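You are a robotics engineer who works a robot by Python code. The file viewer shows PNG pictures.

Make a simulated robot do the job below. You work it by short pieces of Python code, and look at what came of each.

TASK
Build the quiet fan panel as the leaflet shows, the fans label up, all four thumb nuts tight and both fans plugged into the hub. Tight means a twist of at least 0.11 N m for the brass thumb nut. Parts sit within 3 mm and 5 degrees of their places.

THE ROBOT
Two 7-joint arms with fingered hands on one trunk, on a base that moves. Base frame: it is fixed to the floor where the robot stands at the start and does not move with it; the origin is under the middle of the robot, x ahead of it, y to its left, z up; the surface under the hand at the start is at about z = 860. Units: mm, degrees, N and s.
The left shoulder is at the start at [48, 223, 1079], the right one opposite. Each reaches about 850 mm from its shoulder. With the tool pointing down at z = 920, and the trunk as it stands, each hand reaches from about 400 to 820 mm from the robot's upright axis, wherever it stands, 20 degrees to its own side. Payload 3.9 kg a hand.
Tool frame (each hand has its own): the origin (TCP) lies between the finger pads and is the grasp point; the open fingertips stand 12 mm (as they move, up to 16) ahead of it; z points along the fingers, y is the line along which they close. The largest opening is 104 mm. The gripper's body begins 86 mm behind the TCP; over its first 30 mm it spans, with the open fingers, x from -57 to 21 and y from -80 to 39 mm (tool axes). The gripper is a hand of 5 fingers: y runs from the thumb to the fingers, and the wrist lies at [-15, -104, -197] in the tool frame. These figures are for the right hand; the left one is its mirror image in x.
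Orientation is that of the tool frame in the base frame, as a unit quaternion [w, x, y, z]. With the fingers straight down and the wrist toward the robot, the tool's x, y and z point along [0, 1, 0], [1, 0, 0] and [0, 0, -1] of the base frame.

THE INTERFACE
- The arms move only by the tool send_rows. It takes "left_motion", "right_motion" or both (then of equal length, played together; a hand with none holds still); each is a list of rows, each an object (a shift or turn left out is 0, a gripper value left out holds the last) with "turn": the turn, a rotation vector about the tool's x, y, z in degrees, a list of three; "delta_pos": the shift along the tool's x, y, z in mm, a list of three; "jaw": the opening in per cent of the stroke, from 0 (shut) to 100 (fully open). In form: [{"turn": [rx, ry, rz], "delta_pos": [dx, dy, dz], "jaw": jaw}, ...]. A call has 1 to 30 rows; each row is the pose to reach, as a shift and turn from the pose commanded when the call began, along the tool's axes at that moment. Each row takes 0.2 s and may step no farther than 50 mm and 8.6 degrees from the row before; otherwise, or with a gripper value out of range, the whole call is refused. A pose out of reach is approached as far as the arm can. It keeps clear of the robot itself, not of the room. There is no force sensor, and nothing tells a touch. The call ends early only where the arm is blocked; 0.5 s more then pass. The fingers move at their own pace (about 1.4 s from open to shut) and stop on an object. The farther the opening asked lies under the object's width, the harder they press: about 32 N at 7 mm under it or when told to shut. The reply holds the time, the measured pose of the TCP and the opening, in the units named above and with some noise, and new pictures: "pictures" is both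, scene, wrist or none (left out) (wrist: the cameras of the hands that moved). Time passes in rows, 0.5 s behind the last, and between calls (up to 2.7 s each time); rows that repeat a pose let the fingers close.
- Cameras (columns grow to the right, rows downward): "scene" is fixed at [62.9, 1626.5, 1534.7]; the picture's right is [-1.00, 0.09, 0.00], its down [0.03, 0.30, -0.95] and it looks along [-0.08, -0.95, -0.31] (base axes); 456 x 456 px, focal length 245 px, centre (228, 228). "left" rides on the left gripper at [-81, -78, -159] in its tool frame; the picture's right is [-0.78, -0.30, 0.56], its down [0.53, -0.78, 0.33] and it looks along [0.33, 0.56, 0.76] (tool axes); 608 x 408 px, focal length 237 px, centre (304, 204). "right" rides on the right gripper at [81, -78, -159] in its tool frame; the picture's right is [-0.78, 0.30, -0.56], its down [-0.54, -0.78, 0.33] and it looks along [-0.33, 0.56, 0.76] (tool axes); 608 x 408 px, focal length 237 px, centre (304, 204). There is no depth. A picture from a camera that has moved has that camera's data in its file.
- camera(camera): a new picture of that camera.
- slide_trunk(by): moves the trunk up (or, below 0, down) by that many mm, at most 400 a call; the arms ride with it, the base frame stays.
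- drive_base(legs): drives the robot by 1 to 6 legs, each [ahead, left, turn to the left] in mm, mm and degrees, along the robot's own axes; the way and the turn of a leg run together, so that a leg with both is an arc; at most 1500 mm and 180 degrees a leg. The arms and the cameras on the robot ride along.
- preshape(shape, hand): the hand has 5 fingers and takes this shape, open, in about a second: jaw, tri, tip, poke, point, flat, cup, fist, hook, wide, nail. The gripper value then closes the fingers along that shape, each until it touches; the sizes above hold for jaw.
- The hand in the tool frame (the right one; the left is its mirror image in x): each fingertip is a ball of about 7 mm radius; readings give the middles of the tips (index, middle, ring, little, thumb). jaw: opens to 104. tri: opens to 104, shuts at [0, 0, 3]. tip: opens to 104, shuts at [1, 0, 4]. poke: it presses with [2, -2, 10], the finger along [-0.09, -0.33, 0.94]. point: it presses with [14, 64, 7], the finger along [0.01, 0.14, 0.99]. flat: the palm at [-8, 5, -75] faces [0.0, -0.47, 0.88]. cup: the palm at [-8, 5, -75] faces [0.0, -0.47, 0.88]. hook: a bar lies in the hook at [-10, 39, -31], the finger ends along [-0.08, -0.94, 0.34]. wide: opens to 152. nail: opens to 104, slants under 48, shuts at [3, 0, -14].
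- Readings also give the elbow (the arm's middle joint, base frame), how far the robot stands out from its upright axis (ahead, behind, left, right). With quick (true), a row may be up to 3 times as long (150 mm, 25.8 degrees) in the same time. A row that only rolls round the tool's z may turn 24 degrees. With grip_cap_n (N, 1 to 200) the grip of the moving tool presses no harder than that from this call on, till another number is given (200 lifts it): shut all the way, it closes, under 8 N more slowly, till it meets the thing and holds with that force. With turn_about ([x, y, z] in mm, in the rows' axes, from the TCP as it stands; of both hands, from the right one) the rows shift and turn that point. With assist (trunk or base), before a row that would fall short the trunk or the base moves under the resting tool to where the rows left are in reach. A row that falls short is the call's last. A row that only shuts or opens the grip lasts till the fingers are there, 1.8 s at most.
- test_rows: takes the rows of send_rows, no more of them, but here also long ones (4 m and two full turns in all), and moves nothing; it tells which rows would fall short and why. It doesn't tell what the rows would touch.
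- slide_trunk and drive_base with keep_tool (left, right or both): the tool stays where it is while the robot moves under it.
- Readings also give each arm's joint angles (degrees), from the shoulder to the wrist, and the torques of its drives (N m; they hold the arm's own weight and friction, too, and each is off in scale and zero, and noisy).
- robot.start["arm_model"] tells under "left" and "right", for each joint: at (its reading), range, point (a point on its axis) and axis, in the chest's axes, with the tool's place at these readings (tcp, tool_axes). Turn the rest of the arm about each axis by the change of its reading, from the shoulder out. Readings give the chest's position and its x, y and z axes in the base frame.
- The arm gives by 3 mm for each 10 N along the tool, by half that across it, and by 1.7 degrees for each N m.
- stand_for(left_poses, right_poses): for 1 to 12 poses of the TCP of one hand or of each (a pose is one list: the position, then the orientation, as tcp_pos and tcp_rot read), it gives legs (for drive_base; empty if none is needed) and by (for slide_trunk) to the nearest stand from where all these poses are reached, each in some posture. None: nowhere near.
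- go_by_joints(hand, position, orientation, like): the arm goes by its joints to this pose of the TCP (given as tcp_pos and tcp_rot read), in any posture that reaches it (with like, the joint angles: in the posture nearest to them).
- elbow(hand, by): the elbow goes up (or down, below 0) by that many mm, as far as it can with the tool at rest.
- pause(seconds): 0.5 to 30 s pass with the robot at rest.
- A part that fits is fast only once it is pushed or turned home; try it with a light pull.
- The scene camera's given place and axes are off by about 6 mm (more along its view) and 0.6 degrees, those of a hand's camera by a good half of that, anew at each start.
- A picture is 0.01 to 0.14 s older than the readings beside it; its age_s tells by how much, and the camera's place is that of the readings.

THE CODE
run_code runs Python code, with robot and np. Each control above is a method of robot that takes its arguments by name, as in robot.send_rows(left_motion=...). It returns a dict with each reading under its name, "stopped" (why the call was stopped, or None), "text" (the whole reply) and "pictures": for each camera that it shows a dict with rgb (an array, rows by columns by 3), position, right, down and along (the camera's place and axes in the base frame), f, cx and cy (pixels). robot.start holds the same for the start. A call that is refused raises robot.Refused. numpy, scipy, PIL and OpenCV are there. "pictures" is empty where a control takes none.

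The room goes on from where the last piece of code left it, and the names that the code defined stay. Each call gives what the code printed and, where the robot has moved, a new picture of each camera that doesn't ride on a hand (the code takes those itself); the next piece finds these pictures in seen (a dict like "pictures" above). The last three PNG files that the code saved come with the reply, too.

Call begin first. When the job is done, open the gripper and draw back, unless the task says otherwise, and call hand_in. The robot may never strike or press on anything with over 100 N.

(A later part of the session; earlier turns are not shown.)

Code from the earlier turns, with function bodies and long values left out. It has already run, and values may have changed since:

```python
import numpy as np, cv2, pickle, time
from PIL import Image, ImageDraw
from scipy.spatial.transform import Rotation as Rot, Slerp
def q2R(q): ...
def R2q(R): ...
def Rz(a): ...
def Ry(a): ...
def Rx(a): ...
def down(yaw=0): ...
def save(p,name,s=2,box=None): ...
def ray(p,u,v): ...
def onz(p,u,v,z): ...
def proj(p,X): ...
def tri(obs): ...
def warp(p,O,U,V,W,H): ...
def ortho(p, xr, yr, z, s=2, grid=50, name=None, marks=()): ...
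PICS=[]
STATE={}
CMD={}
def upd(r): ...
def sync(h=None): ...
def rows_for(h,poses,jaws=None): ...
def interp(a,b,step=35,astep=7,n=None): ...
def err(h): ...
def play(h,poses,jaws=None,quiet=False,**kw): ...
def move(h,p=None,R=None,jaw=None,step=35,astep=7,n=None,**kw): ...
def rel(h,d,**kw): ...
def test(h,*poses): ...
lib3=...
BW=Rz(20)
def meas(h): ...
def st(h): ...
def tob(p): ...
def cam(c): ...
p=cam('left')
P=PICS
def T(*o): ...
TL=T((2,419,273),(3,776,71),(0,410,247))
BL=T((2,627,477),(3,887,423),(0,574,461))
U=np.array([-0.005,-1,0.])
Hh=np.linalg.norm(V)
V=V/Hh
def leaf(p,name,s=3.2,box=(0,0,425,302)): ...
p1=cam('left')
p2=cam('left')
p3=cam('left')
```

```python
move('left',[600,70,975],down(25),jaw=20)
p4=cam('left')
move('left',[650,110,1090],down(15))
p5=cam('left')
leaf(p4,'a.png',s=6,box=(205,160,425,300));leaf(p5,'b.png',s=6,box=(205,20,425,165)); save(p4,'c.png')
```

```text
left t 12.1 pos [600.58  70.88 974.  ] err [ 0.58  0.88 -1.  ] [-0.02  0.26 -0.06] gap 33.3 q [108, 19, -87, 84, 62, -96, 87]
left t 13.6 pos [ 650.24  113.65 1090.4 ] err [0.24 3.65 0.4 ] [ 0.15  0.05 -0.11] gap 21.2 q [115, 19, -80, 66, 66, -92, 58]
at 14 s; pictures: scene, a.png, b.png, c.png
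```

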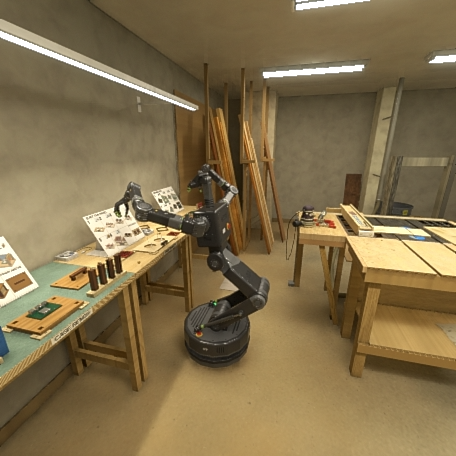

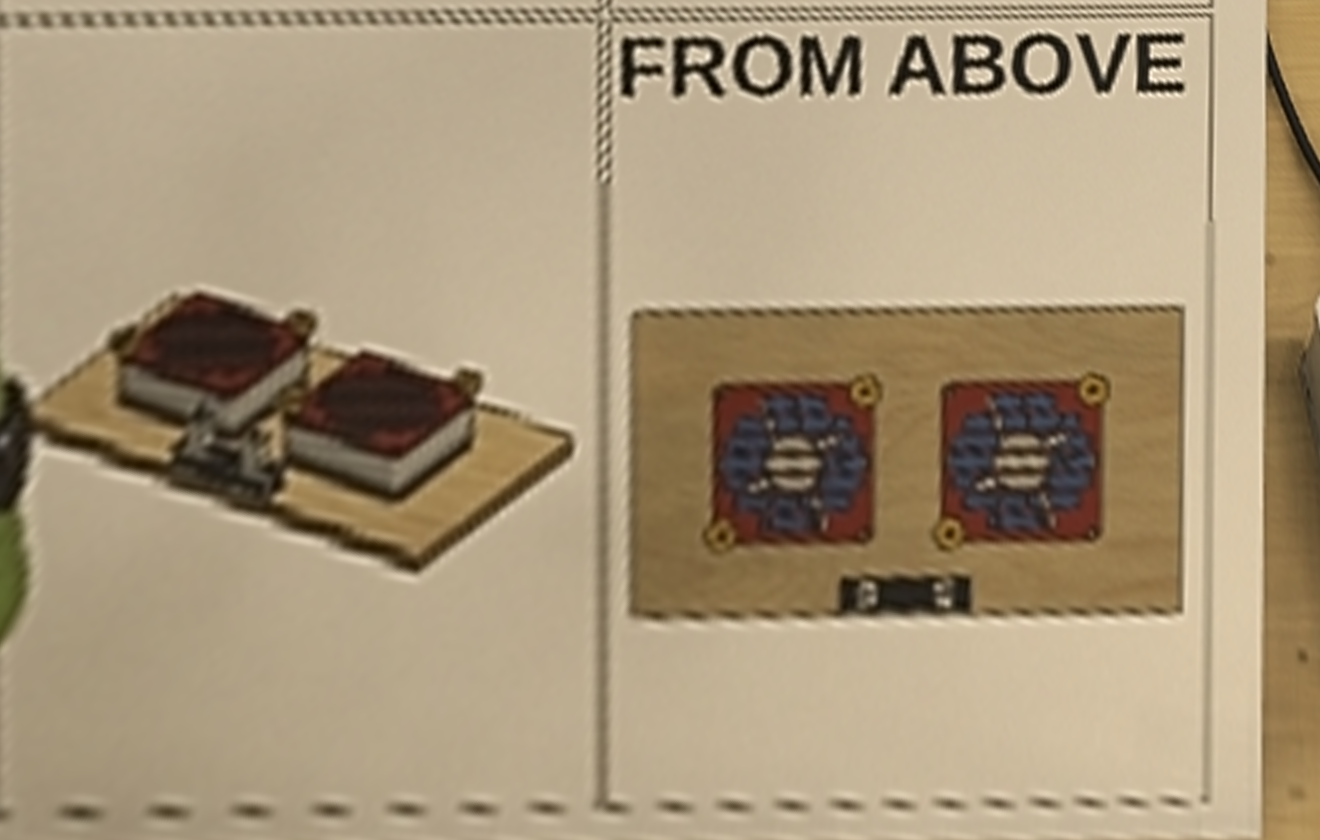

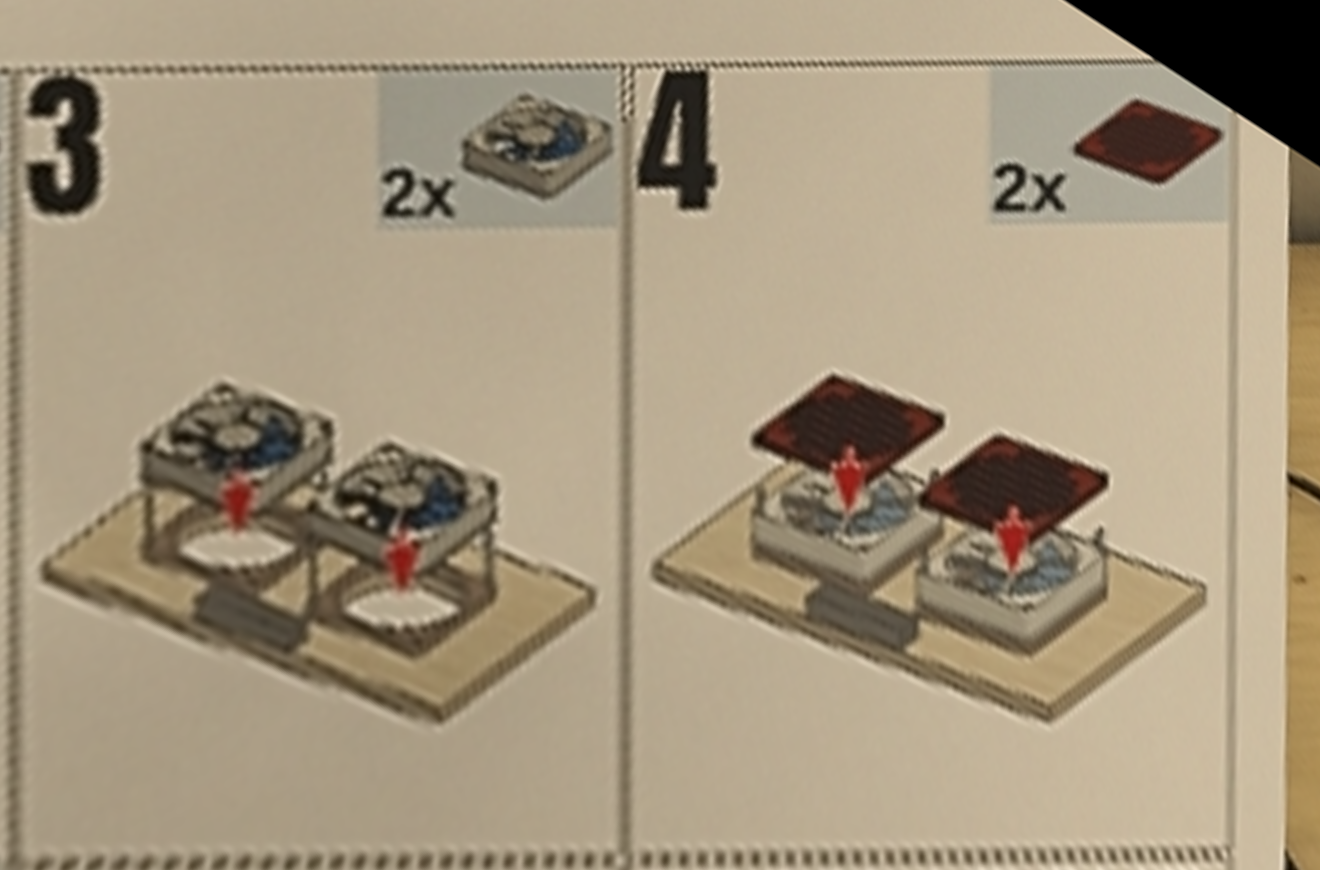

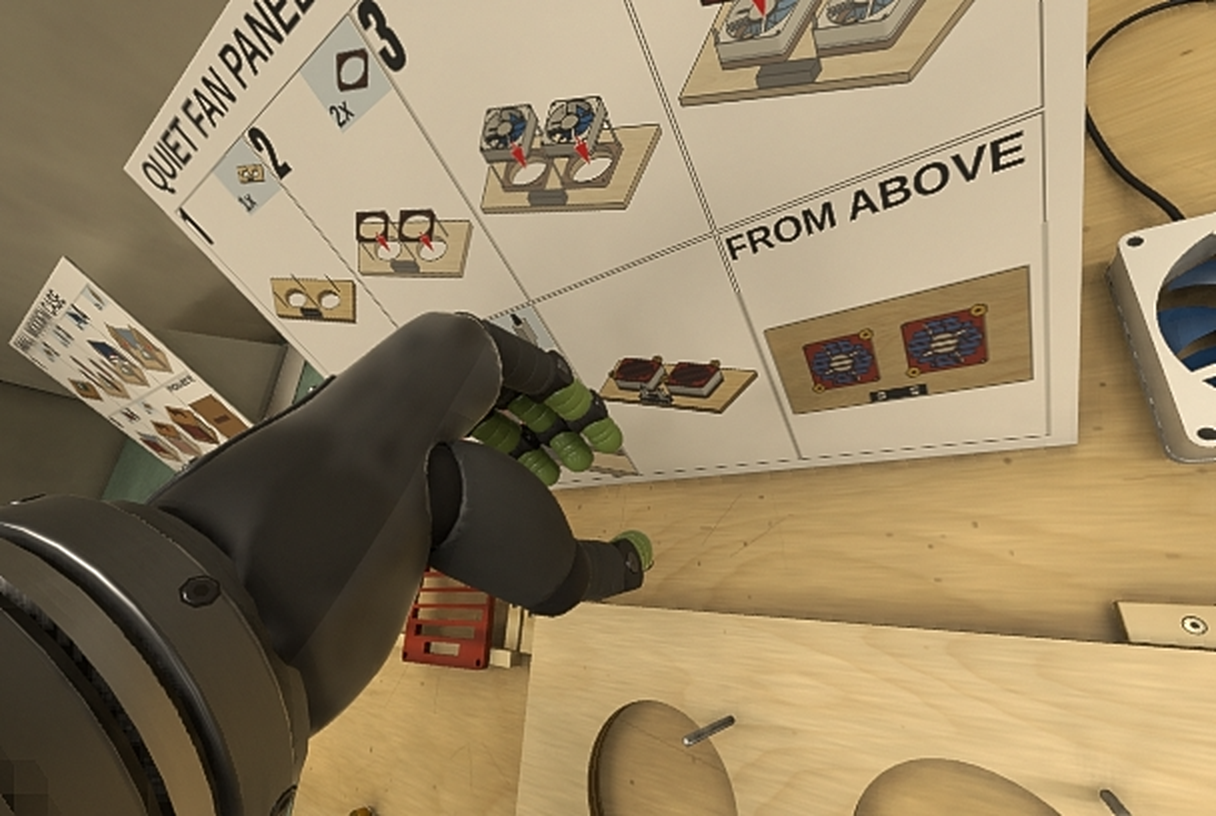

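```python
def rest(t=0.5): 
    return upd(robot.pause(seconds=t))
move('left',[500,150,1050],down(0),jaw=0)
for i in range(4):
    rest(); p=cam('left'); print(p['tcp'],p['position'],p['R'].T@(p['position']-p['tcp']),p['age_s'])
CALL=[p['id']]
for pos,R in [([440,150,990],down(0)),([420,120,1000],down(-35)),([440,60,1040],down(-70)),([470,200,1010],down(30)),([520,180,1060],down(55)),([480,120,1000],Ry(20)@down(0)),([430,130,980],Ry(-20)@down(-10)),([450,250,1100],Rx(-20)@down(-20))]:
    t=test('left',(pos,R))
    if not t.startswith('every'): print(pos,t); continue
    move('left',pos,R); rest(); p=cam('left'); CALL.append(p['id'])
print(CALL)
def sheet(ids,name,cols=3,s=0.75):
    ims=[Image.fromarray(PICS[i]['rgb']).resize((int(608*s),int(408*s)),Image.LANCZOS) for i in ids]
    w,h=ims[0].size; S=Image.new('RGB',(w*cols,h*((len(ims)+cols-1)//cols)))
    for k,im in enumerate(ims): S.paste(im,(w*(k%cols),h*(k//cols)))
    S.save(name)
sheet(CALL,'a.png')
```

```text
left t 15.1 pos [ 498.55  152.09 1051.5 ] err [-1.45  2.09  1.5 ] [ 0.03 -0.16  0.05] gap 0.0 q [109, 44, -74, 112, 73, -95, 65]
[ 498.96  152.13 1051.3 ] [ 420.72   69.16 1209.7 ] [ -82.71  -78.57 -158.37] 0.072
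[ 499.12  151.98 1051.4 ] [ 420.88   69.01 1209.8 ] [ -82.71  -78.57 -158.37] 0.082
[ 499.12  151.98 1051.4 ] [ 420.88   69.01 1209.7 ] [ -82.71  -78.57 -158.27] 0.093
[ 499.12  151.98 1051.4 ] [ 420.88   69.01 1209.7 ] [ -82.71  -78.57 -158.27] 0.07
left t 18.3 pos [440.23 151.5  990.2 ] err [0.23 1.5  0.2 ] [ 0.09 -0.07  0.05] gap 0.0 q [106, 49, -77, 128, 70, -95, 76]
left t 20.3 pos [419.1  120.08 999.9 ] err [-0.9   0.08 -0.1 ] [-0.04 -0.32 -0.2 ] gap 0.0 q [103, 53, -72, 127, 82, -77, 41]
left t 22.5 pos [ 438.48   60.41 1040.2 ] err [-1.52  0.41  0.2 ] [-0.18 -0.19 -0.23] gap 0.0 q [102, 40, -67, 108, 102, -76, 0]
left t 26.5 pos [ 468.28  201.62 1010.3 ] err [-1.72  1.62  0.3 ] [-0.08 -0.22  0.23] gap 0.0 q [115, 47, -87, 120, 72, -105, 98]
left t 28.3 pos [ 519.65  180.94 1061.3 ] err [-0.35  0.94  1.3 ] [-0.01 -0.11  0.08] gap 0.0 q [131, 30, -103, 96, 85, -108, 113]
left t 31.1 pos [480.85 121.49 999.3 ] err [ 0.85  1.49 -0.7 ] [-0.03  0.26 -0.1 ] gap 0.0 q [120, 36, -96, 101, 95, -87, 64]
left t 33.3 pos [430.99 130.69 980.7 ] err [0.99 0.69 0.7 ] [0.08 0.23 0.07] gap 0.0 q [122, 51, -101, 144, 48, -80, 89]
left t 35.9 pos [ 450.17  251.96 1098.8 ] err [ 0.17  1.96 -1.2 ] [ 0.04  0.05 -0.16] gap 0.0 q [127, 74, -90, 112, 108, -67, 28]
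[12, 13, 14, 15, 16, 17, 18, 19, 20]
at 36 s; pictures: scene, a.png
```

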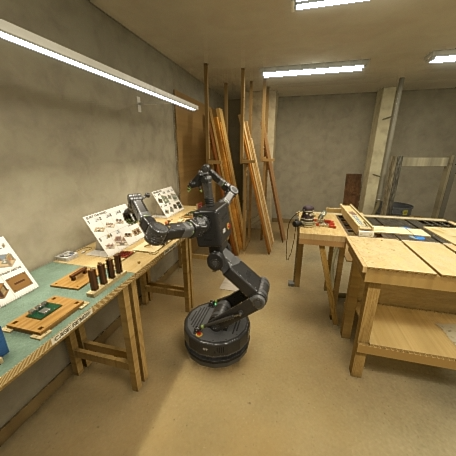

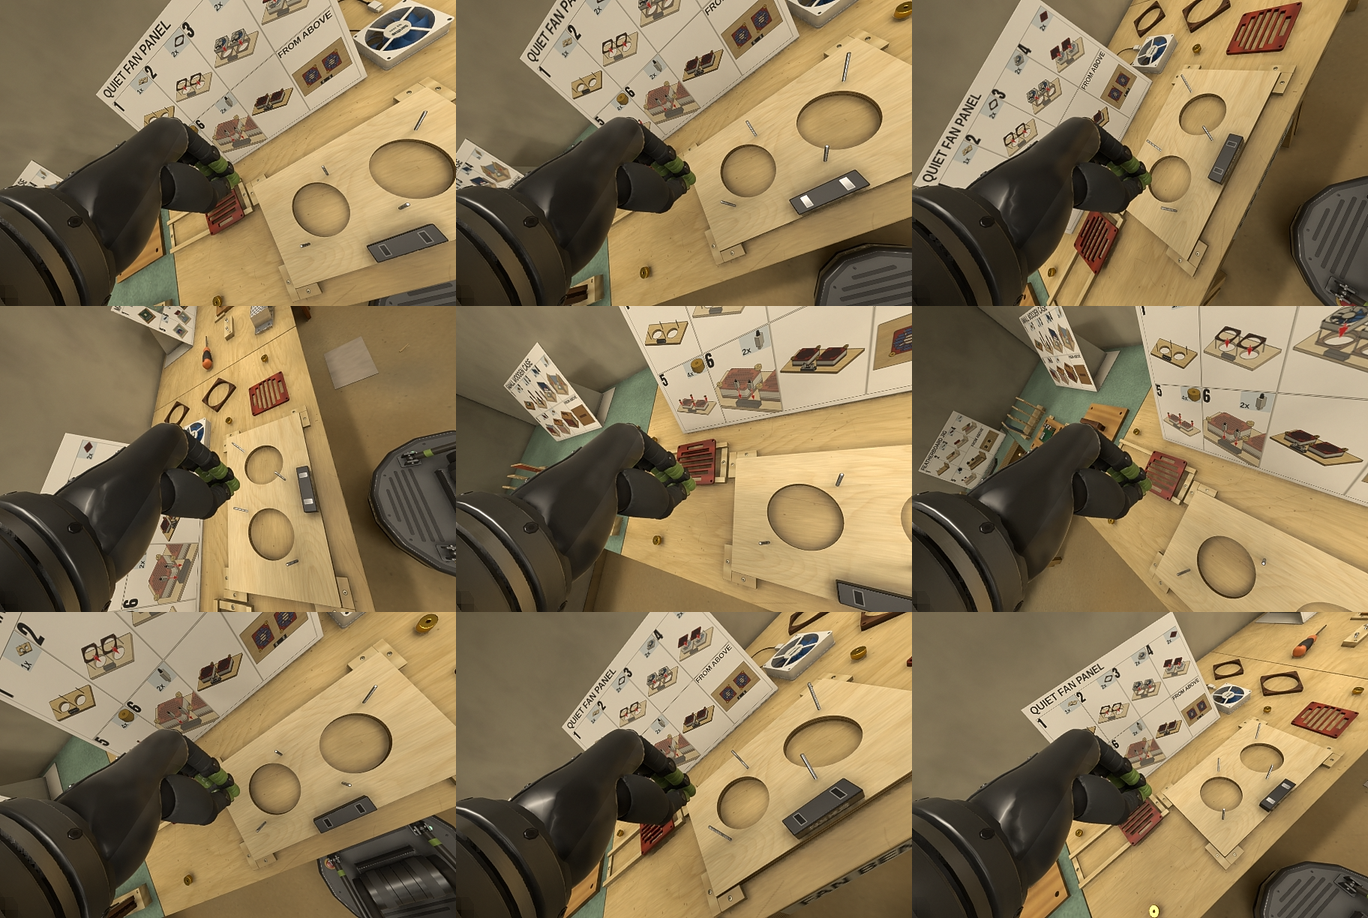

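```python
def Rc(p): return np.array([p['right'],p['down'],p['along']]).T
for i in range(2,len(PICS)):
    p=PICS[i]
    M=p['R'].T@Rc(p)
    if i==2: M0=M
    print(i,p['R'].T@(p['position']-p['tcp']),np.degrees(Rot.from_matrix(M@M0.T).as_rotvec()))
move('left',[450,350,1100],down(0))
CALR=[]
for pos,R in [([450,-300,1120],down(0)),([480,-150,1050],down(0)),([440,-100,990],down(0)),([420,-70,1000],down(35)),([440,-20,1040],down(65)),([470,-150,1010],down(-30)),([520,-130,1060],down(-55)),([480,-70,1000],Ry(20)@down(0)),([430,-80,980],Ry(-20)@down(10)),([450,-200,1100],Rx(20)@down(20)),([470,-380,1040],down(0))]:
    t=test('right',(pos,R))
    if not t.startswith('every'): print(pos,t); continue
    move('right',pos,R,jaw=0); rest(); p=cam('right'); CALR.append(p['id'])
print(CALR)
sheet(CALR,'a.png')
for i in CALR:
    p=PICS[i]
    M=p['R'].T@Rc(p)
    if i==CALR[0]: M0=M
    print(i,p['R'].T@(p['position']-p['tcp']),np.degrees(Rot.from_matrix(M@M0.T).as_rotvec()))
```

```text
2 [ -82.82  -78.66 -159.57] [-0. -0.  0.]
3 [ -83.3   -78.73 -158.57] [-0.   -0.12 -0.37]
4 [ -81.4   -80.26 -159.47] [-0.12 -0.16 -0.06]
5 [ -81.3   -79.07 -158.6 ] [-0.08 -0.16 -0.29]
6 [ -81.49  -77.88 -158.61] [-0.04 -0.19 -0.2 ]
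7 [ -81.43  -78.69 -159.1 ] [-0.24 -0.13 -0.2 ]
8 [ -82.16  -79.58 -158.92] [-0.   -0.22 -0.07]
9 [ -82.71  -78.57 -158.37] [-0.    0.04 -0.09]
10 [ -82.71  -78.57 -158.37] [-0.02  0.04 -0.09]
11 [ -82.71  -78.57 -158.27] [-0.02  0.05 -0.09]
12 [ -82.71  -78.57 -158.27] [-0.01  0.04 -0.1 ]
13 [ -83.41  -78.81 -158.53] [ 0.    0.   -0.09]
14 [ -81.65  -77.34 -158.8 ] [ 0.01 -0.07 -0.23]
15 [ -80.36  -79.01 -158.32] [-0.03 -0.08 -0.19]
16 [ -83.33  -78.74 -159.75] [-0.19 -0.14 -0.25]
17 [ -79.93  -79.58 -158.18] [-0.03 -0.06 -0.15]
18 [ -82.58  -80.48 -157.43] [-0.11  0.02 -0.11]
19 [ -81.86  -78.52 -159.76] [-0.18 -0.06 -0.16]
20 [ -83.89  -78.02 -157.35] [-0.16  0.02 -0.1 ]
left t 37.8 pos [ 449.49  350.04 1098.2 ] err [-0.51  0.04 -1.8 ] [-0.19  0.13  0.05] gap 0.0 q [134, 74, -93, 110, 89, -88, 37]
right t 39.7 pos [ 447.65 -296.05 1119.8 ] err [-2.35  3.95 -0.2 ] [-0.12  0.23 -0.2 ] gap 50.9 q [0, 129, 29, 112, 110, -61, 40]
right t 42.7 pos [ 478.07 -148.65 1053.7 ] err [-1.93  1.35  3.7 ] [-0.03  0.16 -0.2 ] gap 0.0 q [-27, 142, 53, 115, 94, -62, 72]
right t 44.3 pos [438.59 -99.81 991.9 ] err [-1.41  0.19  1.9 ] [-0.09  0.07 -0.04] gap 0.0 q [-43, 144, 67, 126, 79, -71, 91]
right t 46.3 pos [ 419.41  -69.34 1002.1 ] err [-0.59  0.66  2.1 ] [-0.14 -0.07  0.11] gap 0.0 q [-45, 138, 71, 125, 88, -55, 52]
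right t 48.3 pos [ 440.38  -18.18 1041.6 ] err [0.38 1.82 1.6 ] [-0.46 -0.09  0.08] gap 0.0 q [-54, 145, 82, 107, 112, -56, 6]
right t 52.2 pos [ 469.83 -147.93 1010.8 ] err [-0.17  2.07  0.8 ] [ 0.09  0.07 -0.01] gap 0.0 q [-43, 146, 67, 117, 84, -88, 108]
[520, -130, 1060] right hand would fall short: row 1 (row 1: joint 2 at its end (1 is at the shoulder); short by 56.0 mm and 19.0 degrees; another posture of the arm reaches the last pose; with assist the robot looks for a place from which the rows are in reach)
right fingertips at the last pose, as now bent (base frame): [[450.0, -296.0, 1059.0], [436.0, -303.0, 1059.0], [418.0, -309.0, 1062.0], [412.0, -346.0, 1074.0], [444.0, -301.0, 1062.0]]
[480, -70, 1000] right hand would fall short: row 1 (row 1: joint 1, 2 at its end (1 is at the shoulder); short by 39.0 mm and 17.0 degrees; another posture of the arm reaches the last pose; with assist the robot looks for a place from which the rows are in reach)
right fingertips at the last pose, as now bent (base frame): [[428.0, -221.0, 999.0], [425.0, -237.0, 998.0], [421.0, -255.0, 1000.0], [449.0, -282.0, 1000.0], [429.0, -229.0, 1001.0]]
right t 54.5 pos [428.97 -80.11 981.7 ] err [-1.03 -0.11  1.7 ] [-0.25  0.21 -0.09] gap 0.0 q [-45, 146, 64, 140, 49, -76, 106]
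right t 56.9 pos [ 449.43 -198.03 1102.3 ] err [-0.57  1.97  2.3 ] [-0.12  0.17 -0.22] gap 0.0 q [-34, 113, 68, 115, 110, -57, 36]
right t 59.3 pos [ 468.67 -378.64 1042.8 ] err [-1.33  1.36  2.8 ] [-0.16 -0.03  0.05] gap 0.0 q [-30, 104, 59, 110, 88, -74, 34]
[21, 22, 23, 24, 25, 26, 27, 28, 29]
21 [  82.56  -79.33 -156.82] [0. 0. 0.]
22 [  81.66  -78.9  -158.22] [0.04 0.01 0.07]
23 [  84.92  -79.36 -159.82] [ 0.01 -0.06  0.17]
24 [  84.24  -77.35 -158.91] [0.18 0.08 0.28]
25 [  82.68  -78.91 -159.45] [0.18 0.05 0.27]
26 [  80.91  -79.85 -159.99] [ 0.06 -0.06  0.2 ]
27 [  82.5   -79.68 -158.86] [ 0.04 -0.04  0.15]
28 [  82.94  -78.09 -158.53] [ 0.09  0.03 -0.02]
29 [  82.47  -78.95 -158.87] [0.03 0.07 0.25]
at 60 s; pictures: scene, a.png
```

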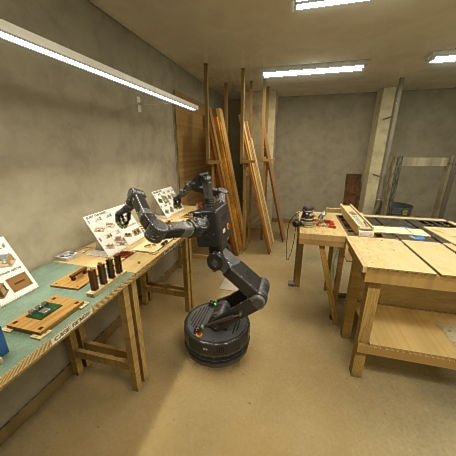

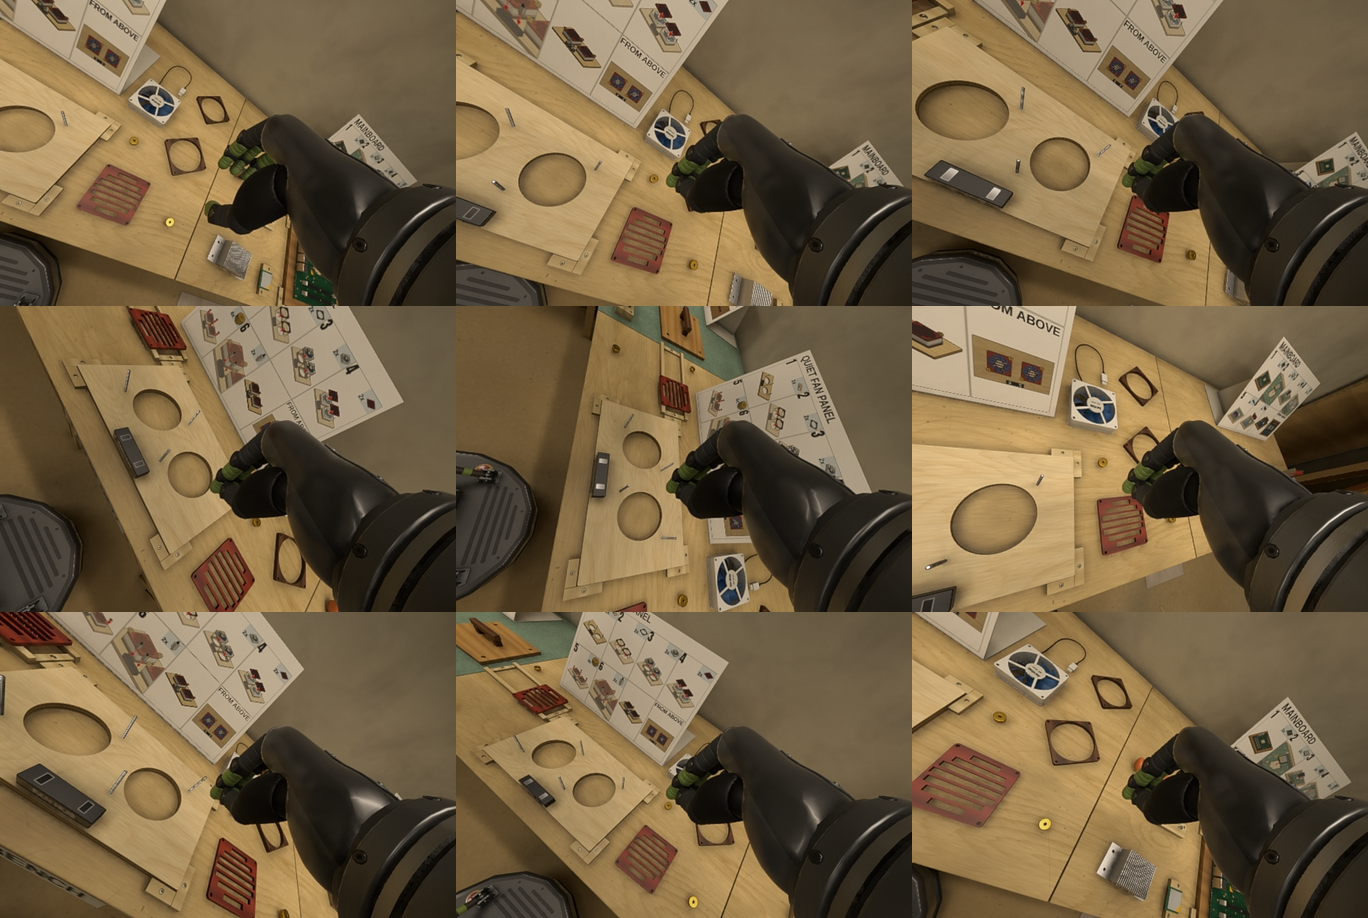

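```python
from scipy.optimize import least_squares
from scipy.sparse import lil_matrix
def handmask(c):
    m=np.zeros((408,608),np.uint8)
    poly=np.array([(0,240),(70,240),(160,180),(210,148),(255,150),(305,175),(340,230),(350,345),(310,345),(220,295),(165,370),(160,408),(0,408)])
    if c=='right': poly[:,0]=608-poly[:,0]
    cv2.fillPoly(m,[poly],255); return m
HM={c:handmask(c) for c in('left','right')}
def visible(p,X,marg=8):
    uv=proj(p,X); z=(X-p['position'])@p['along']
    if z<50 or not(marg<uv[0]<608-marg and marg<uv[1]<408-marg): return False
    return HM[p['cam']][int(uv[1]),int(uv[0])]==0
def gpatch(p,X,U,V,half,res):
    n=int(2*half/res)
    a=warp(p,X-U*half-V*half,U*res,V*res,n,n)
    g=cv2.cvtColor(a,cv2.COLOR_RGB2GRAY).astype(np.float32)
    return cv2.GaussianBlur(g,(0,0),0.8/res)
def pxscale(p,X,U,V):
    J=np.array([proj(p,X+U)-proj(p,X),proj(p,X+V)-proj(p,X)]); return np.linalg.svd(J)[1][-1]
def build_tracks(ids,planes,search=12,half=11,res=0.5,thr=0.85):
    tracks=[]
    for (O,U,V,W,H) in planes:
        cands=[]
        for i in ids:
            p=PICS[i]; a=warp(p,O,U,V,W,H); g=cv2.GaussianBlur(cv2.cvtColor(a,cv2.COLOR_RGB2GRAY),(0,0),1)
            cs=cv2.goodFeaturesToTrack(g,200,0.01,8,blockSize=7)
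            if cs is None: continue
            for c in cs[:,0]:
                X=O+U*(c[0]+.5)+V*(c[1]+.5)
                if all(visible(p,X+U*a_*half+V*b_*half,2) for a_ in(-1,1) for b_ in(-1,1)): cands.append((pxscale(p,X,U,V),i,X))
        cands.sort(key=lambda t:-t[0]); used=[]
        for sc,i,X in cands:
            if sc<0.6 or any(np.linalg.norm(X-Y)<12 for Y in used): continue
            tp=gpatch(PICS[i],X,U,V,half,res)
            if tp.std()<4: continue
            obs=[(i,*proj(PICS[i],X))]
            for j in ids:
                p=PICS[j]
                if j==i or not all(visible(p,X+U*a_*half+V*b_*half,2) for a_ in(-1,1) for b_ in(-1,1)) or pxscale(p,X,U,V)<0.45: continue
                big=gpatch(p,X,U,V,half+search,res); m=cv2.matchTemplate(big,tp,cv2.TM_CCOEFF_NORMED)
                r_,c_=np.unravel_index(m.argmax(),m.shape)
                if m.max()<thr or min(r_,c_)==0 or r_==m.shape[0]-1 or c_==m.shape[1]-1: continue
                mm=m.copy(); k=int(3/res); mm[max(0,r_-k):r_+k+1,max(0,c_-k):c_+k+1]=-1
                if mm.max()>m.max()-0.05: continue
                dc=(m[r_,c_-1]-m[r_,c_+1])/(2*(m[r_,c_-1]-2*m[r_,c_]+m[r_,c_+1])); dr=(m[r_-1,c_]-m[r_+1,c_])/(2*(m[r_-1,c_]-2*m[r_,c_]+m[r_+1,c_]))
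                Y=X+U*((c_+dc)*res-search)+V*((r_+dr)*res-search)
                obs.append((j,*proj(p,Y)))
            used.append(X)
            if len(obs)>=4: tracks.append((X,obs))
    return tracks
ids=[2,3,4,5,6,7,8]+CALL+CALR
planes=[(np.array([630,460,868.]),np.array([0,-1.,0]),np.array([-1.,0,0]),900,280),(TL,U,V,420,300)]
t0=time.time(); tracks=build_tracks(ids,planes); print(len(tracks),sum(len(t[1]) for t in tracks),time.time()-t0)
print({i:sum(any(o[0]==i for o in t[1]) for t in tracks) for i in ids})
```

```text
257 2437 6.950304985046387
{2: 176, 3: 89, 4: 94, 5: 122, 6: 114, 7: 98, 8: 97, 12: 147, 13: 131, 14: 120, 15: 40, 16: 98, 17: 104, 18: 110, 19: 135, 20: 110, 21: 48, 22: 95, 23: 66, 24: 128, 25: 56, 26: 46, 27: 131, 28: 71, 29: 11}
at 60 s; pictures: none, as the robot has not moved
```

```python
def BA(tracks,ids,mode='cam',perview=False,intr=False,sp=0.7,sr=0.08):
    base={}
    Mn={c:None for c in('left','right')}
    for c in Mn:
        ii=[i for i in ids if PICS[i]['cam']==c]
        t=np.mean([PICS[i]['R'].T@(PICS[i]['position']-PICS[i]['tcp']) for i in ii],0)
        M=Rot.from_matrix([PICS[i]['R'].T@Rc(PICS[i]) for i in ii]).mean().as_matrix(); Mn[c]=(t,M)
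    for i in ids:
        p=PICS[i]
        if mode=='cam': base[i]=(p['position'],Rot.from_matrix(Rc(p)).as_matrix())
        else: t,M=Mn[p['cam']]; base[i]=(p['tcp']+p['R']@t,p['R']@M)
    idx={i:k for k,i in enumerate(ids)}; nv=len(ids); nt=len(tracks)
    oi=np.array([idx[o[0]] for t in tracks for o in t[1]]); ot=np.array([k for k,t in enumerate(tracks) for o in t[1]]); uv=np.array([o[1:] for t in tracks for o in t[1]])
    ci=np.array([0 if PICS[i]['cam']=='left' else 1 for i in ids]); P0=np.array([base[i][0] for i in ids]); R0_=np.array([base[i][1] for i in ids])
    X0=np.array([t[0] for t in tracks]); n0=20+6*nv
    def f(x,raw=False):
        m=x[:20].reshape(2,10); v=x[20:n0].reshape(nv,6)*perview; X=x[n0:].reshape(-1,3)
        t=m[ci,:3]+v[:,:3]; R=R0_@Rot.from_rotvec(np.radians(m[ci,3:6]+v[:,3:])).as_matrix(); Pp=P0+np.einsum('nij,nj->ni',R0_,t)
        Y=np.einsum('nji,nj->ni',R[oi],X[ot]-Pp[oi]); xy=Y[:,:2]/Y[:,2:]
        k=m[ci[oi],6:]*intr
        e=xy*(237.4+k[:,:1])*(1+0.01*k[:,3:4]*(xy**2).sum(1,keepdims=True))+[304,204]+k[:,1:3]-uv
        if raw: return e
        e=e/0.3; n=np.linalg.norm(e,axis=1,keepdims=True)+1e-9; e=e*np.sqrt(2*np.log1p(n**2/2))/n
        return np.r_[e.ravel(),(x[:20].reshape(2,10)/[4,4,4,.5,.5,.5,3,3,3,3]).ravel(),(x[20:n0].reshape(nv,6)/[sp,sp,sp,sr,sr,sr]).ravel()]
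    no=len(oi); S=lil_matrix((2*no+n0,n0+3*nt),dtype=int)
    for k in range(no):
        for r_ in(2*k,2*k+1):
            S[r_,10*ci[oi[k]]:10*ci[oi[k]]+10]=1; S[r_,20+6*oi[k]:26+6*oi[k]]=1; S[r_,n0+3*ot[k]:n0+3*ot[k]+3]=1
    for k in range(n0): S[2*no+k,k]=1
    from scipy.optimize._numdiff import approx_derivative, group_columns
    import scipy.sparse as sps, scipy.sparse.linalg as spl
    S=S.tocsr(); grp=group_columns(S)
    x=np.r_[np.zeros(n0),X0.ravel()]; lam=1e-4
    for it in range(60):
        r0=f(x); J=approx_derivative(f,x,method='2-point',abs_step=1e-4,sparsity=(S,grp)); A=(J.T@J).toarray(); g=J.T@r0
        while True:
            dx=-np.linalg.solve(A+lam*np.diag(np.diag(A))+1e-9*np.eye(len(x)),g)
            if (f(x+dx)**2).sum()<=(r0**2).sum() or lam>1e4: break
            lam*=5
        x=x+dx; lam=max(lam/5,1e-9)
        if np.abs(dx[:n0]).max()<2e-4: break
    e=f(x,True); n=np.linalg.norm(e,axis=1)
    print(mode,'perview',perview,'intr',intr,'it',it,'median px',np.median(n).round(3),'90%',np.percentile(n,90).round(3)); print(x[:20].reshape(2,10))
    if perview: print('view sd',x[20:n0].reshape(nv,6).std(0))
    return x,Mn,n0
ids2=[i for i in ids if i>=12]
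tr2=[(X,[o for o in obs if o[0] in ids2]) for X,obs in tracks]; tr2=[t for t in tr2 if len(t[1])>=3]
xa=BA(tr2,ids2,'cam'); xb=BA(tr2,ids2,'tcp'); xc=BA(tr2,ids2,'cam',True); xd=BA(tr2,ids2,'cam',True,True); xe=BA(tr2,ids2,'tcp',True)
```

```text
cam perview False intr False it 39 median px 0.471 90% 3.513
[[ 0.84  0.84 -2.75 -0.17 -0.16  0.44  0.    0.    0.    0.  ]
 [ 4.99  3.15  2.61  0.08  0.05  0.12  0.    0.    0.    0.  ]]
tcp perview False intr False it 28 median px 0.29 90% 1.352
[[ 3.93  3.97  0.39 -0.13 -0.24  0.23  0.    0.    0.    0.  ]
 [ 1.77  4.66  5.84  0.13  0.01 -0.1   0.    0.    0.    0.  ]]
cam perview True intr False it 59 median px 0.057 90% 0.25
[[ 2.76  2.03 -1.5  -0.19 -0.19  0.26  0.    0.    0.    0.  ]
 [ 4.06  3.45  3.8   0.05 -0.03 -0.04  0.    0.    0.    0.  ]]
view sd [0.61 0.51 0.5  0.03 0.03 0.06]
cam perview True intr True it 40 median px 0.058 90% 0.281
[[ 2.59  2.07 -1.84 -0.19 -0.19  0.25  0.15 -0.14  0.03  0.04]
 [ 4.03  3.33  3.32  0.07 -0.02 -0.04  0.36  0.02 -0.11  0.01]]
view sd [0.62 0.52 0.5  0.03 0.03 0.06]
tcp perview True intr False it 50 median px 0.061 90% 0.881
[[ 2.53  2.08 -1.14 -0.26 -0.21  0.19  0.    0.    0.    0.  ]
 [ 4.15  3.31  4.19  0.06 -0.04 -0.11  0.    0.    0.    0.  ]]
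view sd [0.5  0.42 0.38 0.04 0.04 0.04]
at 60 s; pictures: none, as the robot has not moved
```

```python
Mn=xc[1]
for i in ids:
    p=PICS[i]; p['raw']=(p['position'].copy(),Rc(p).copy())
def setpose(p,pos,R): p['position']=np.array(pos,float); p['right'],p['down'],p['along']=R[:,0].copy(),R[:,1].copy(),R[:,2].copy()
def avgprior(p):
    t,M=Mn[p['cam']]; a=(p['tcp']+p['R']@t,p['R']@M); b=p['raw']
    return (a[0]+b[0])/2,Rot.from_matrix([a[1],b[1]]).mean().as_matrix()
for i in ids: setpose(PICS[i],*avgprior(PICS[i]))
x,_,n0=BA(tr2,ids2,'cam',True,sp=0.45,sr=0.045)
MC={c:x[:20].reshape(2,10)[k,:6].copy() for k,c in enumerate(['left','right'])}
def corr(pos,R,m): return pos+R@m[:3],R@Rot.from_rotvec(np.radians(m[3:6])).as_matrix()
for k,i in enumerate(ids2):
    p=PICS[i]; setpose(p,*corr(*avgprior(p),MC[p['cam']]+x[20+6*k:26+6*k]))
TC={c:corr(*Mn[c],MC[c]) for c in Mn}   # camera in tool frame
print(TC)
# rebuild tracks with good poses
planes=[(np.array([630,460,868.]),np.array([0,-1.,0]),np.array([-1.,0,0]),900,280),(TL,U,V,420,300)]
XX=x[n0:].reshape(-1,3)
low=XX[(XX[:,0]<625)]; print(np.histogram(low[:,2],bins=np.arange(855,900,1)))
lf=XX[(XX[:,0]>640)]; c=lf.mean(0); n=np.linalg.svd(lf-c)[2][-1]; print(c,n,((lf-c)@n).std())
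```

```text
cam perview True intr False it 59 median px 0.058 90% 0.276
[[ 2.76  2.09 -1.19 -0.23 -0.2   0.22  0.    0.    0.    0.  ]
 [ 4.08  3.45  4.15  0.07 -0.05 -0.09  0.    0.    0.    0.  ]]
view sd [0.4  0.26 0.28 0.02 0.02 0.04]
{'left': (array([ -83.61,  -81.89, -157.16]), array([[-0.77,  0.54,  0.34],
       [-0.3 , -0.78,  0.55],
       [ 0.56,  0.33,  0.76]])), 'right': (array([  76.37,  -78.1 , -156.79]), array([[-0.78, -0.54, -0.33],
       [ 0.3 , -0.78,  0.56],
       [-0.56,  0.33,  0.76]]))}
(array([0, 0, 0, 0, 0, 8, 0, 3, 2, 0, 1, 1, 6, 8, 2, 2, 7, 2, 2, 1, 0, 0, 0, 0, 1, 0, 0, 0, 0, 0, 2, 0, 0, 0, 0, 0, 0, 0, 0, 0, 0, 0, 0, 0]), array([855, 856, 857, 858, 859, 860, 861, 862, 863, 864, 865, 866, 867, 868, 869, 870, 871, 872, 873, 874, 875, 876, 877, 878, 879, 880, 881, 882, 883, 884,
       885, 886, 887, 888, 889, 890, 891, 892, 893, 894, 895, 896, 897, 898, 899]))
[832.   170.22 890.92] [ 0.71 -0.21  0.67] 107.32040292268876
at 60 s; pictures: none, as the robot has not moved
```

```python
ortho(PICS[13],(360,580),(-130,210),871,4,grid=20,name='a.png')
ortho(PICS[24],(360,580),(-130,210),871,4,grid=20,name='b.png')
ortho(PICS[29],(340,840),(-520,-100),861,2.4,grid=20,name='c.png')
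```

```text
at 60 s; pictures: a.png, b.png, c.png
```

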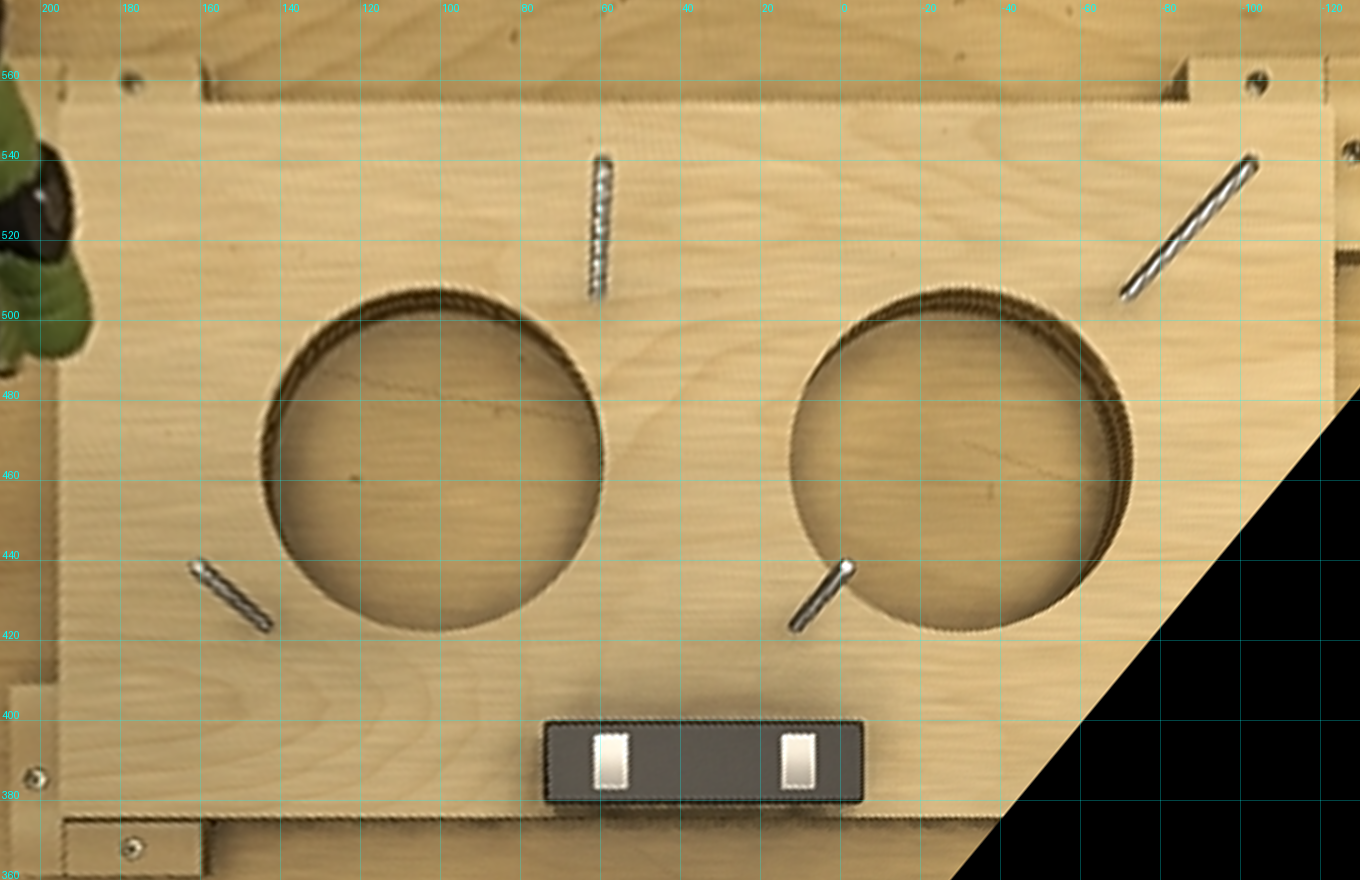

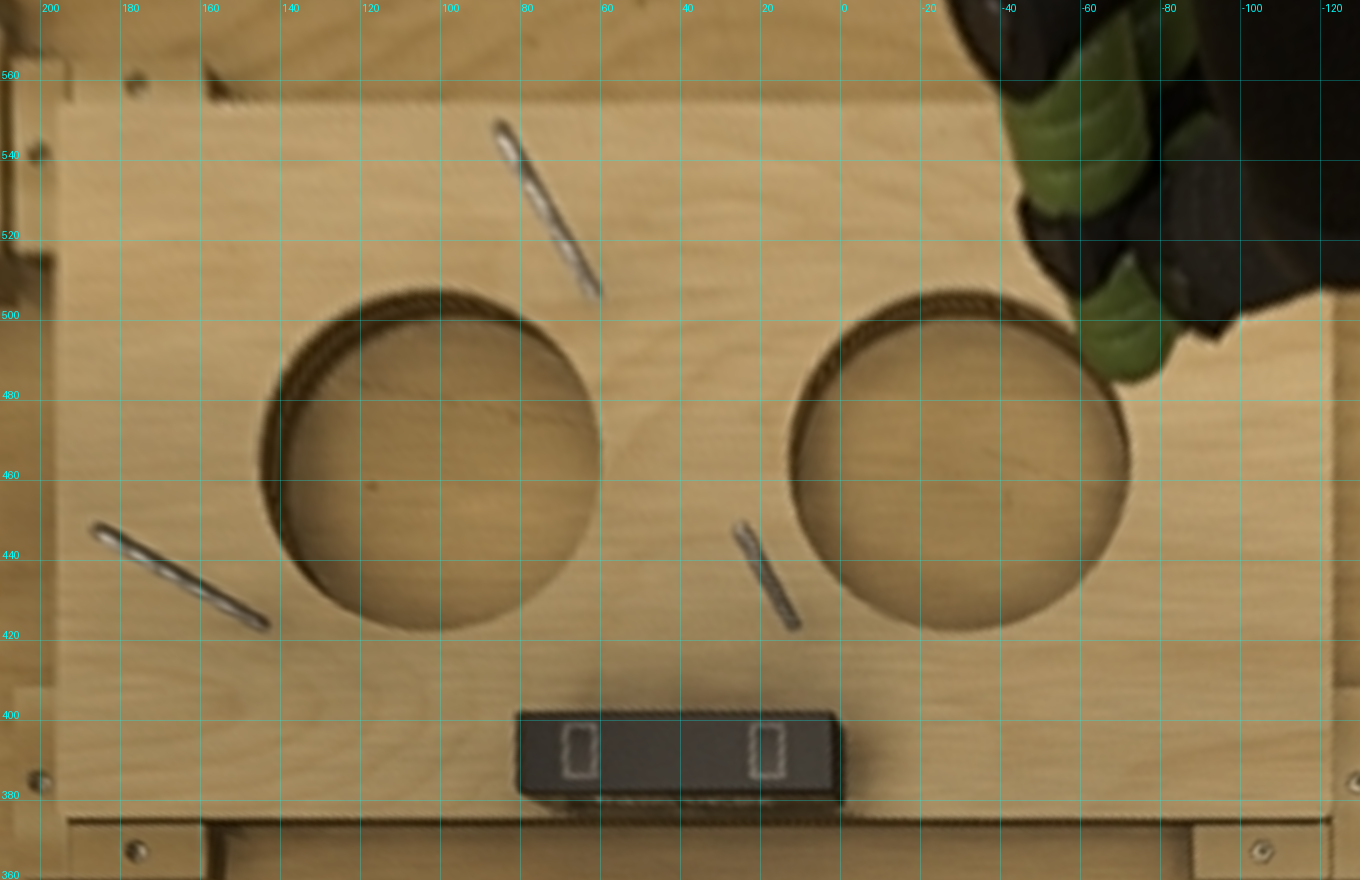

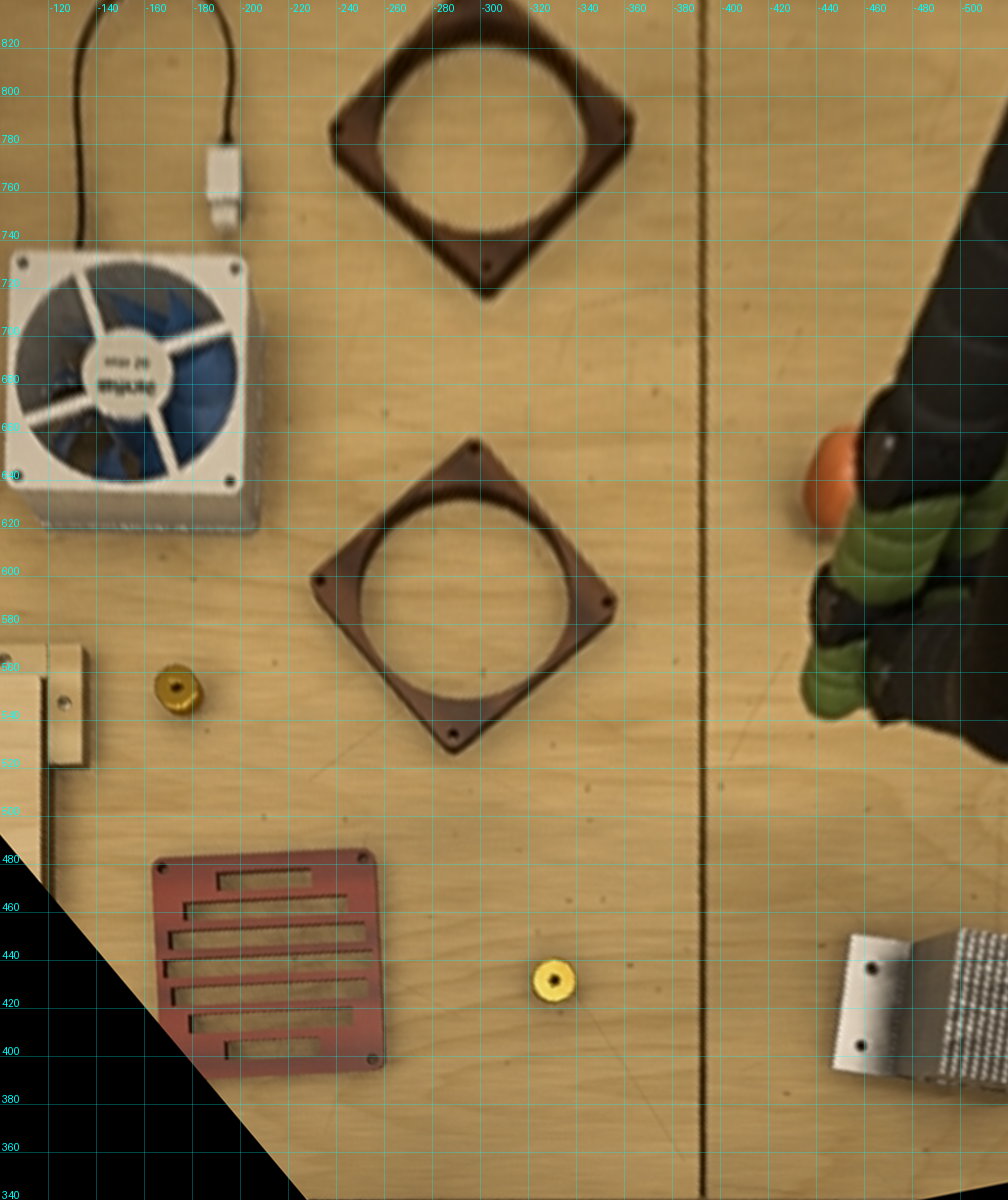

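```python
ok=np.ones(len(lf),bool); n=np.array([-0.866,0,0.5]); c=TL
for th in(15,5,2,1):
    ok=np.abs((lf-c)@n)<th; c=lf[ok].mean(0); n=np.linalg.svd(lf[ok]-c)[2][-1]
print(ok.sum(),len(lf),c,n,((lf[ok]-c)@n).std())
n=n*np.sign(n[2]); TLn=TL-n*((TL-c)@n); Un=np.array([0,-1.,0]); Un-=n*(Un@n); Un/=np.linalg.norm(Un); Vn=np.cross(Un,n); Vn*=-np.sign(Vn[2]); print(TLn,Un,Vn)
def gpatch(p,X,U,V,half,res):
    n=int(2*half/res)
    a=warp(p,X-U*half-V*half,U*res,V*res,n,n)
    g=cv2.cvtColor(a,cv2.COLOR_RGB2GRAY).astype(np.float32)
    return cv2.GaussianBlur(g,(0,0),0.7/res)
def match(p,tp,X,U,V,half,search,res,thr):
    big=gpatch(p,X,U,V,half+search,res); m=cv2.matchTemplate(big,tp,cv2.TM_CCOEFF_NORMED)
    r_,c_=np.unravel_index(m.argmax(),m.shape)
    if m.max()<thr or min(r_,c_)==0 or r_==m.shape[0]-1 or c_==m.shape[1]-1: return None
    w=m[r_-1:r_+2,c_-1:c_+2]; g=np.array([w[1,2]-w[1,0],w[2,1]-w[0,1]])/2
    Hs=np.array([[w[1,2]-2*w[1,1]+w[1,0],(w[2,2]-w[2,0]-w[0,2]+w[0,0])/4],[0,w[2,1]-2*w[1,1]+w[0,1]]]); Hs[1,0]=Hs[0,1]
    ev=np.linalg.eigvalsh(-Hs)
    if ev[0]<0.004 or ev[0]<0.12*ev[1]: return None
    d=-np.linalg.solve(Hs,g)
    if np.abs(d).max()>1: return None
    return X+U*((c_+d[0])*res-search)+V*((r_+d[1])*res-search)
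def build2(ids,planes,half=7,search=3,res=0.5,thr=0.8):
    tracks=[]
    for (O,U,V,W,H,inside,mind) in planes:
        cands=[]
        for i in ids:
            p=PICS[i]; a=warp(p,O,U,V,W,H); g=cv2.GaussianBlur(cv2.cvtColor(a,cv2.COLOR_RGB2GRAY),(0,0),0.8)
            cs=cv2.goodFeaturesToTrack(g,900,0.002,6,blockSize=5)
            if cs is None: continue
            for c in cs[:,0]:
                X=O+U*(c[0]+.5)+V*(c[1]+.5)
                if inside(X) and all(visible(p,X+U*a_*half+V*b_*half,2) for a_ in(-1,1) for b_ in(-1,1)): cands.append((pxscale(p,X,U,V),i,X))
        cands.sort(key=lambda t:-t[0]); used=np.zeros((1,3))
        for sc,i,X in cands:
            if sc<0.6 or np.linalg.norm(used-X,axis=1).min()<mind: continue
            tp=gpatch(PICS[i],X,U,V,half,res)
            if tp.std()<1.5: continue
            obs=[(i,*proj(PICS[i],X))]
            for j in ids:
                p=PICS[j]
                if j==i or not all(visible(p,X+U*a_*half+V*b_*half,2) for a_ in(-1,1) for b_ in(-1,1)) or pxscale(p,X,U,V)<0.5: continue
                Y=match(p,tp,X,U,V,half,search,res,thr)
                if Y is not None: obs.append((j,*proj(p,Y)))
            if len(obs)>=3: tracks.append((X,obs,U,V,tp)); used=np.r_[used,[X]]
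    return tracks
onpanel=lambda X:(358<X[0]<568 and -135<X[1]<207)
planes=[(np.array([760,460,860.5]),np.array([0,-1.,0]),np.array([-1.,0,0]),900,410,lambda X:not onpanel(X) and not(X[0]>625 and -95<X[1]<330),8),
        (np.array([570,210,872.]),np.array([0,-1.,0]),np.array([-1.,0,0]),350,215,onpanel,8),(TLn,Un,Vn,420,300,lambda X:True,10)]
t0=time.time(); tr3=build2(ids2,planes); print(len(tr3),sum(len(t[1]) for t in tr3),time.time()-t0)
print({i:sum(any(o[0]==i for o in t[1]) for t in tr3) for i in ids2})
for i in ids2: setpose(PICS[i],*avgprior(PICS[i]))
x,_,n0=BA(tr3,ids2,'cam',True,sp=0.45,sr=0.045)
MC={c:x[:20].reshape(2,10)[k,:6].copy() for k,c in enumerate(['left','right'])}
for k,i in enumerate(ids2):
    p=PICS[i]; setpose(p,*corr(*avgprior(p),MC[p['cam']]+x[20+6*k:26+6*k]))
TC={c:corr(*Mn[c],MC[c]) for c in Mn}; print(TC)
XX=x[n0:].reshape(-1,3); X0=np.array([t[0] for t in tr3])
for z in(860.5,872): 
    k=X0[:,2]==z; print(z,k.sum(),np.percentile(XX[k,2],[10,25,50,75,90]))
```

```text
179 183 [ 711.58  114.16 1008.33] [-0.87 -0.    0.5 ] 0.12918484879782952
[ 780.96  327.98 1128.75] [ 0. -1. -0.] [-0.5   0.   -0.87]
480 2863 18.663694381713867
{12: 273, 13: 242, 14: 203, 15: 98, 16: 172, 17: 154, 18: 213, 19: 194, 20: 119, 21: 93, 22: 193, 23: 163, 24: 216, 25: 112, 26: 115, 27: 187, 28: 84, 29: 32}
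cam perview True intr False it 13 median px 0.074 90% 0.326
[[ 2.56  2.11 -1.29 -0.2  -0.19  0.24  0.    0.    0.    0.  ]
 [ 4.23  3.14  3.9   0.03 -0.04 -0.08  0.    0.    0.    0.  ]]
view sd [0.42 0.34 0.27 0.03 0.02 0.04]
{'left': (array([ -83.48,  -81.9 , -157.34]), array([[-0.77,  0.54,  0.34],
       [-0.3 , -0.78,  0.55],
       [ 0.56,  0.33,  0.76]])), 'right': (array([  76.5 ,  -77.96, -157.17]), array([[-0.78, -0.54, -0.33],
       [ 0.3 , -0.78,  0.56],
       [-0.56,  0.33,  0.76]]))}
860.5 106 [860.13 860.45 860.78 864.15 868.06]
872 145 [867.25 868.6  872.23 872.58 873.93]
at 60 s; pictures: none, as the robot has not moved
```

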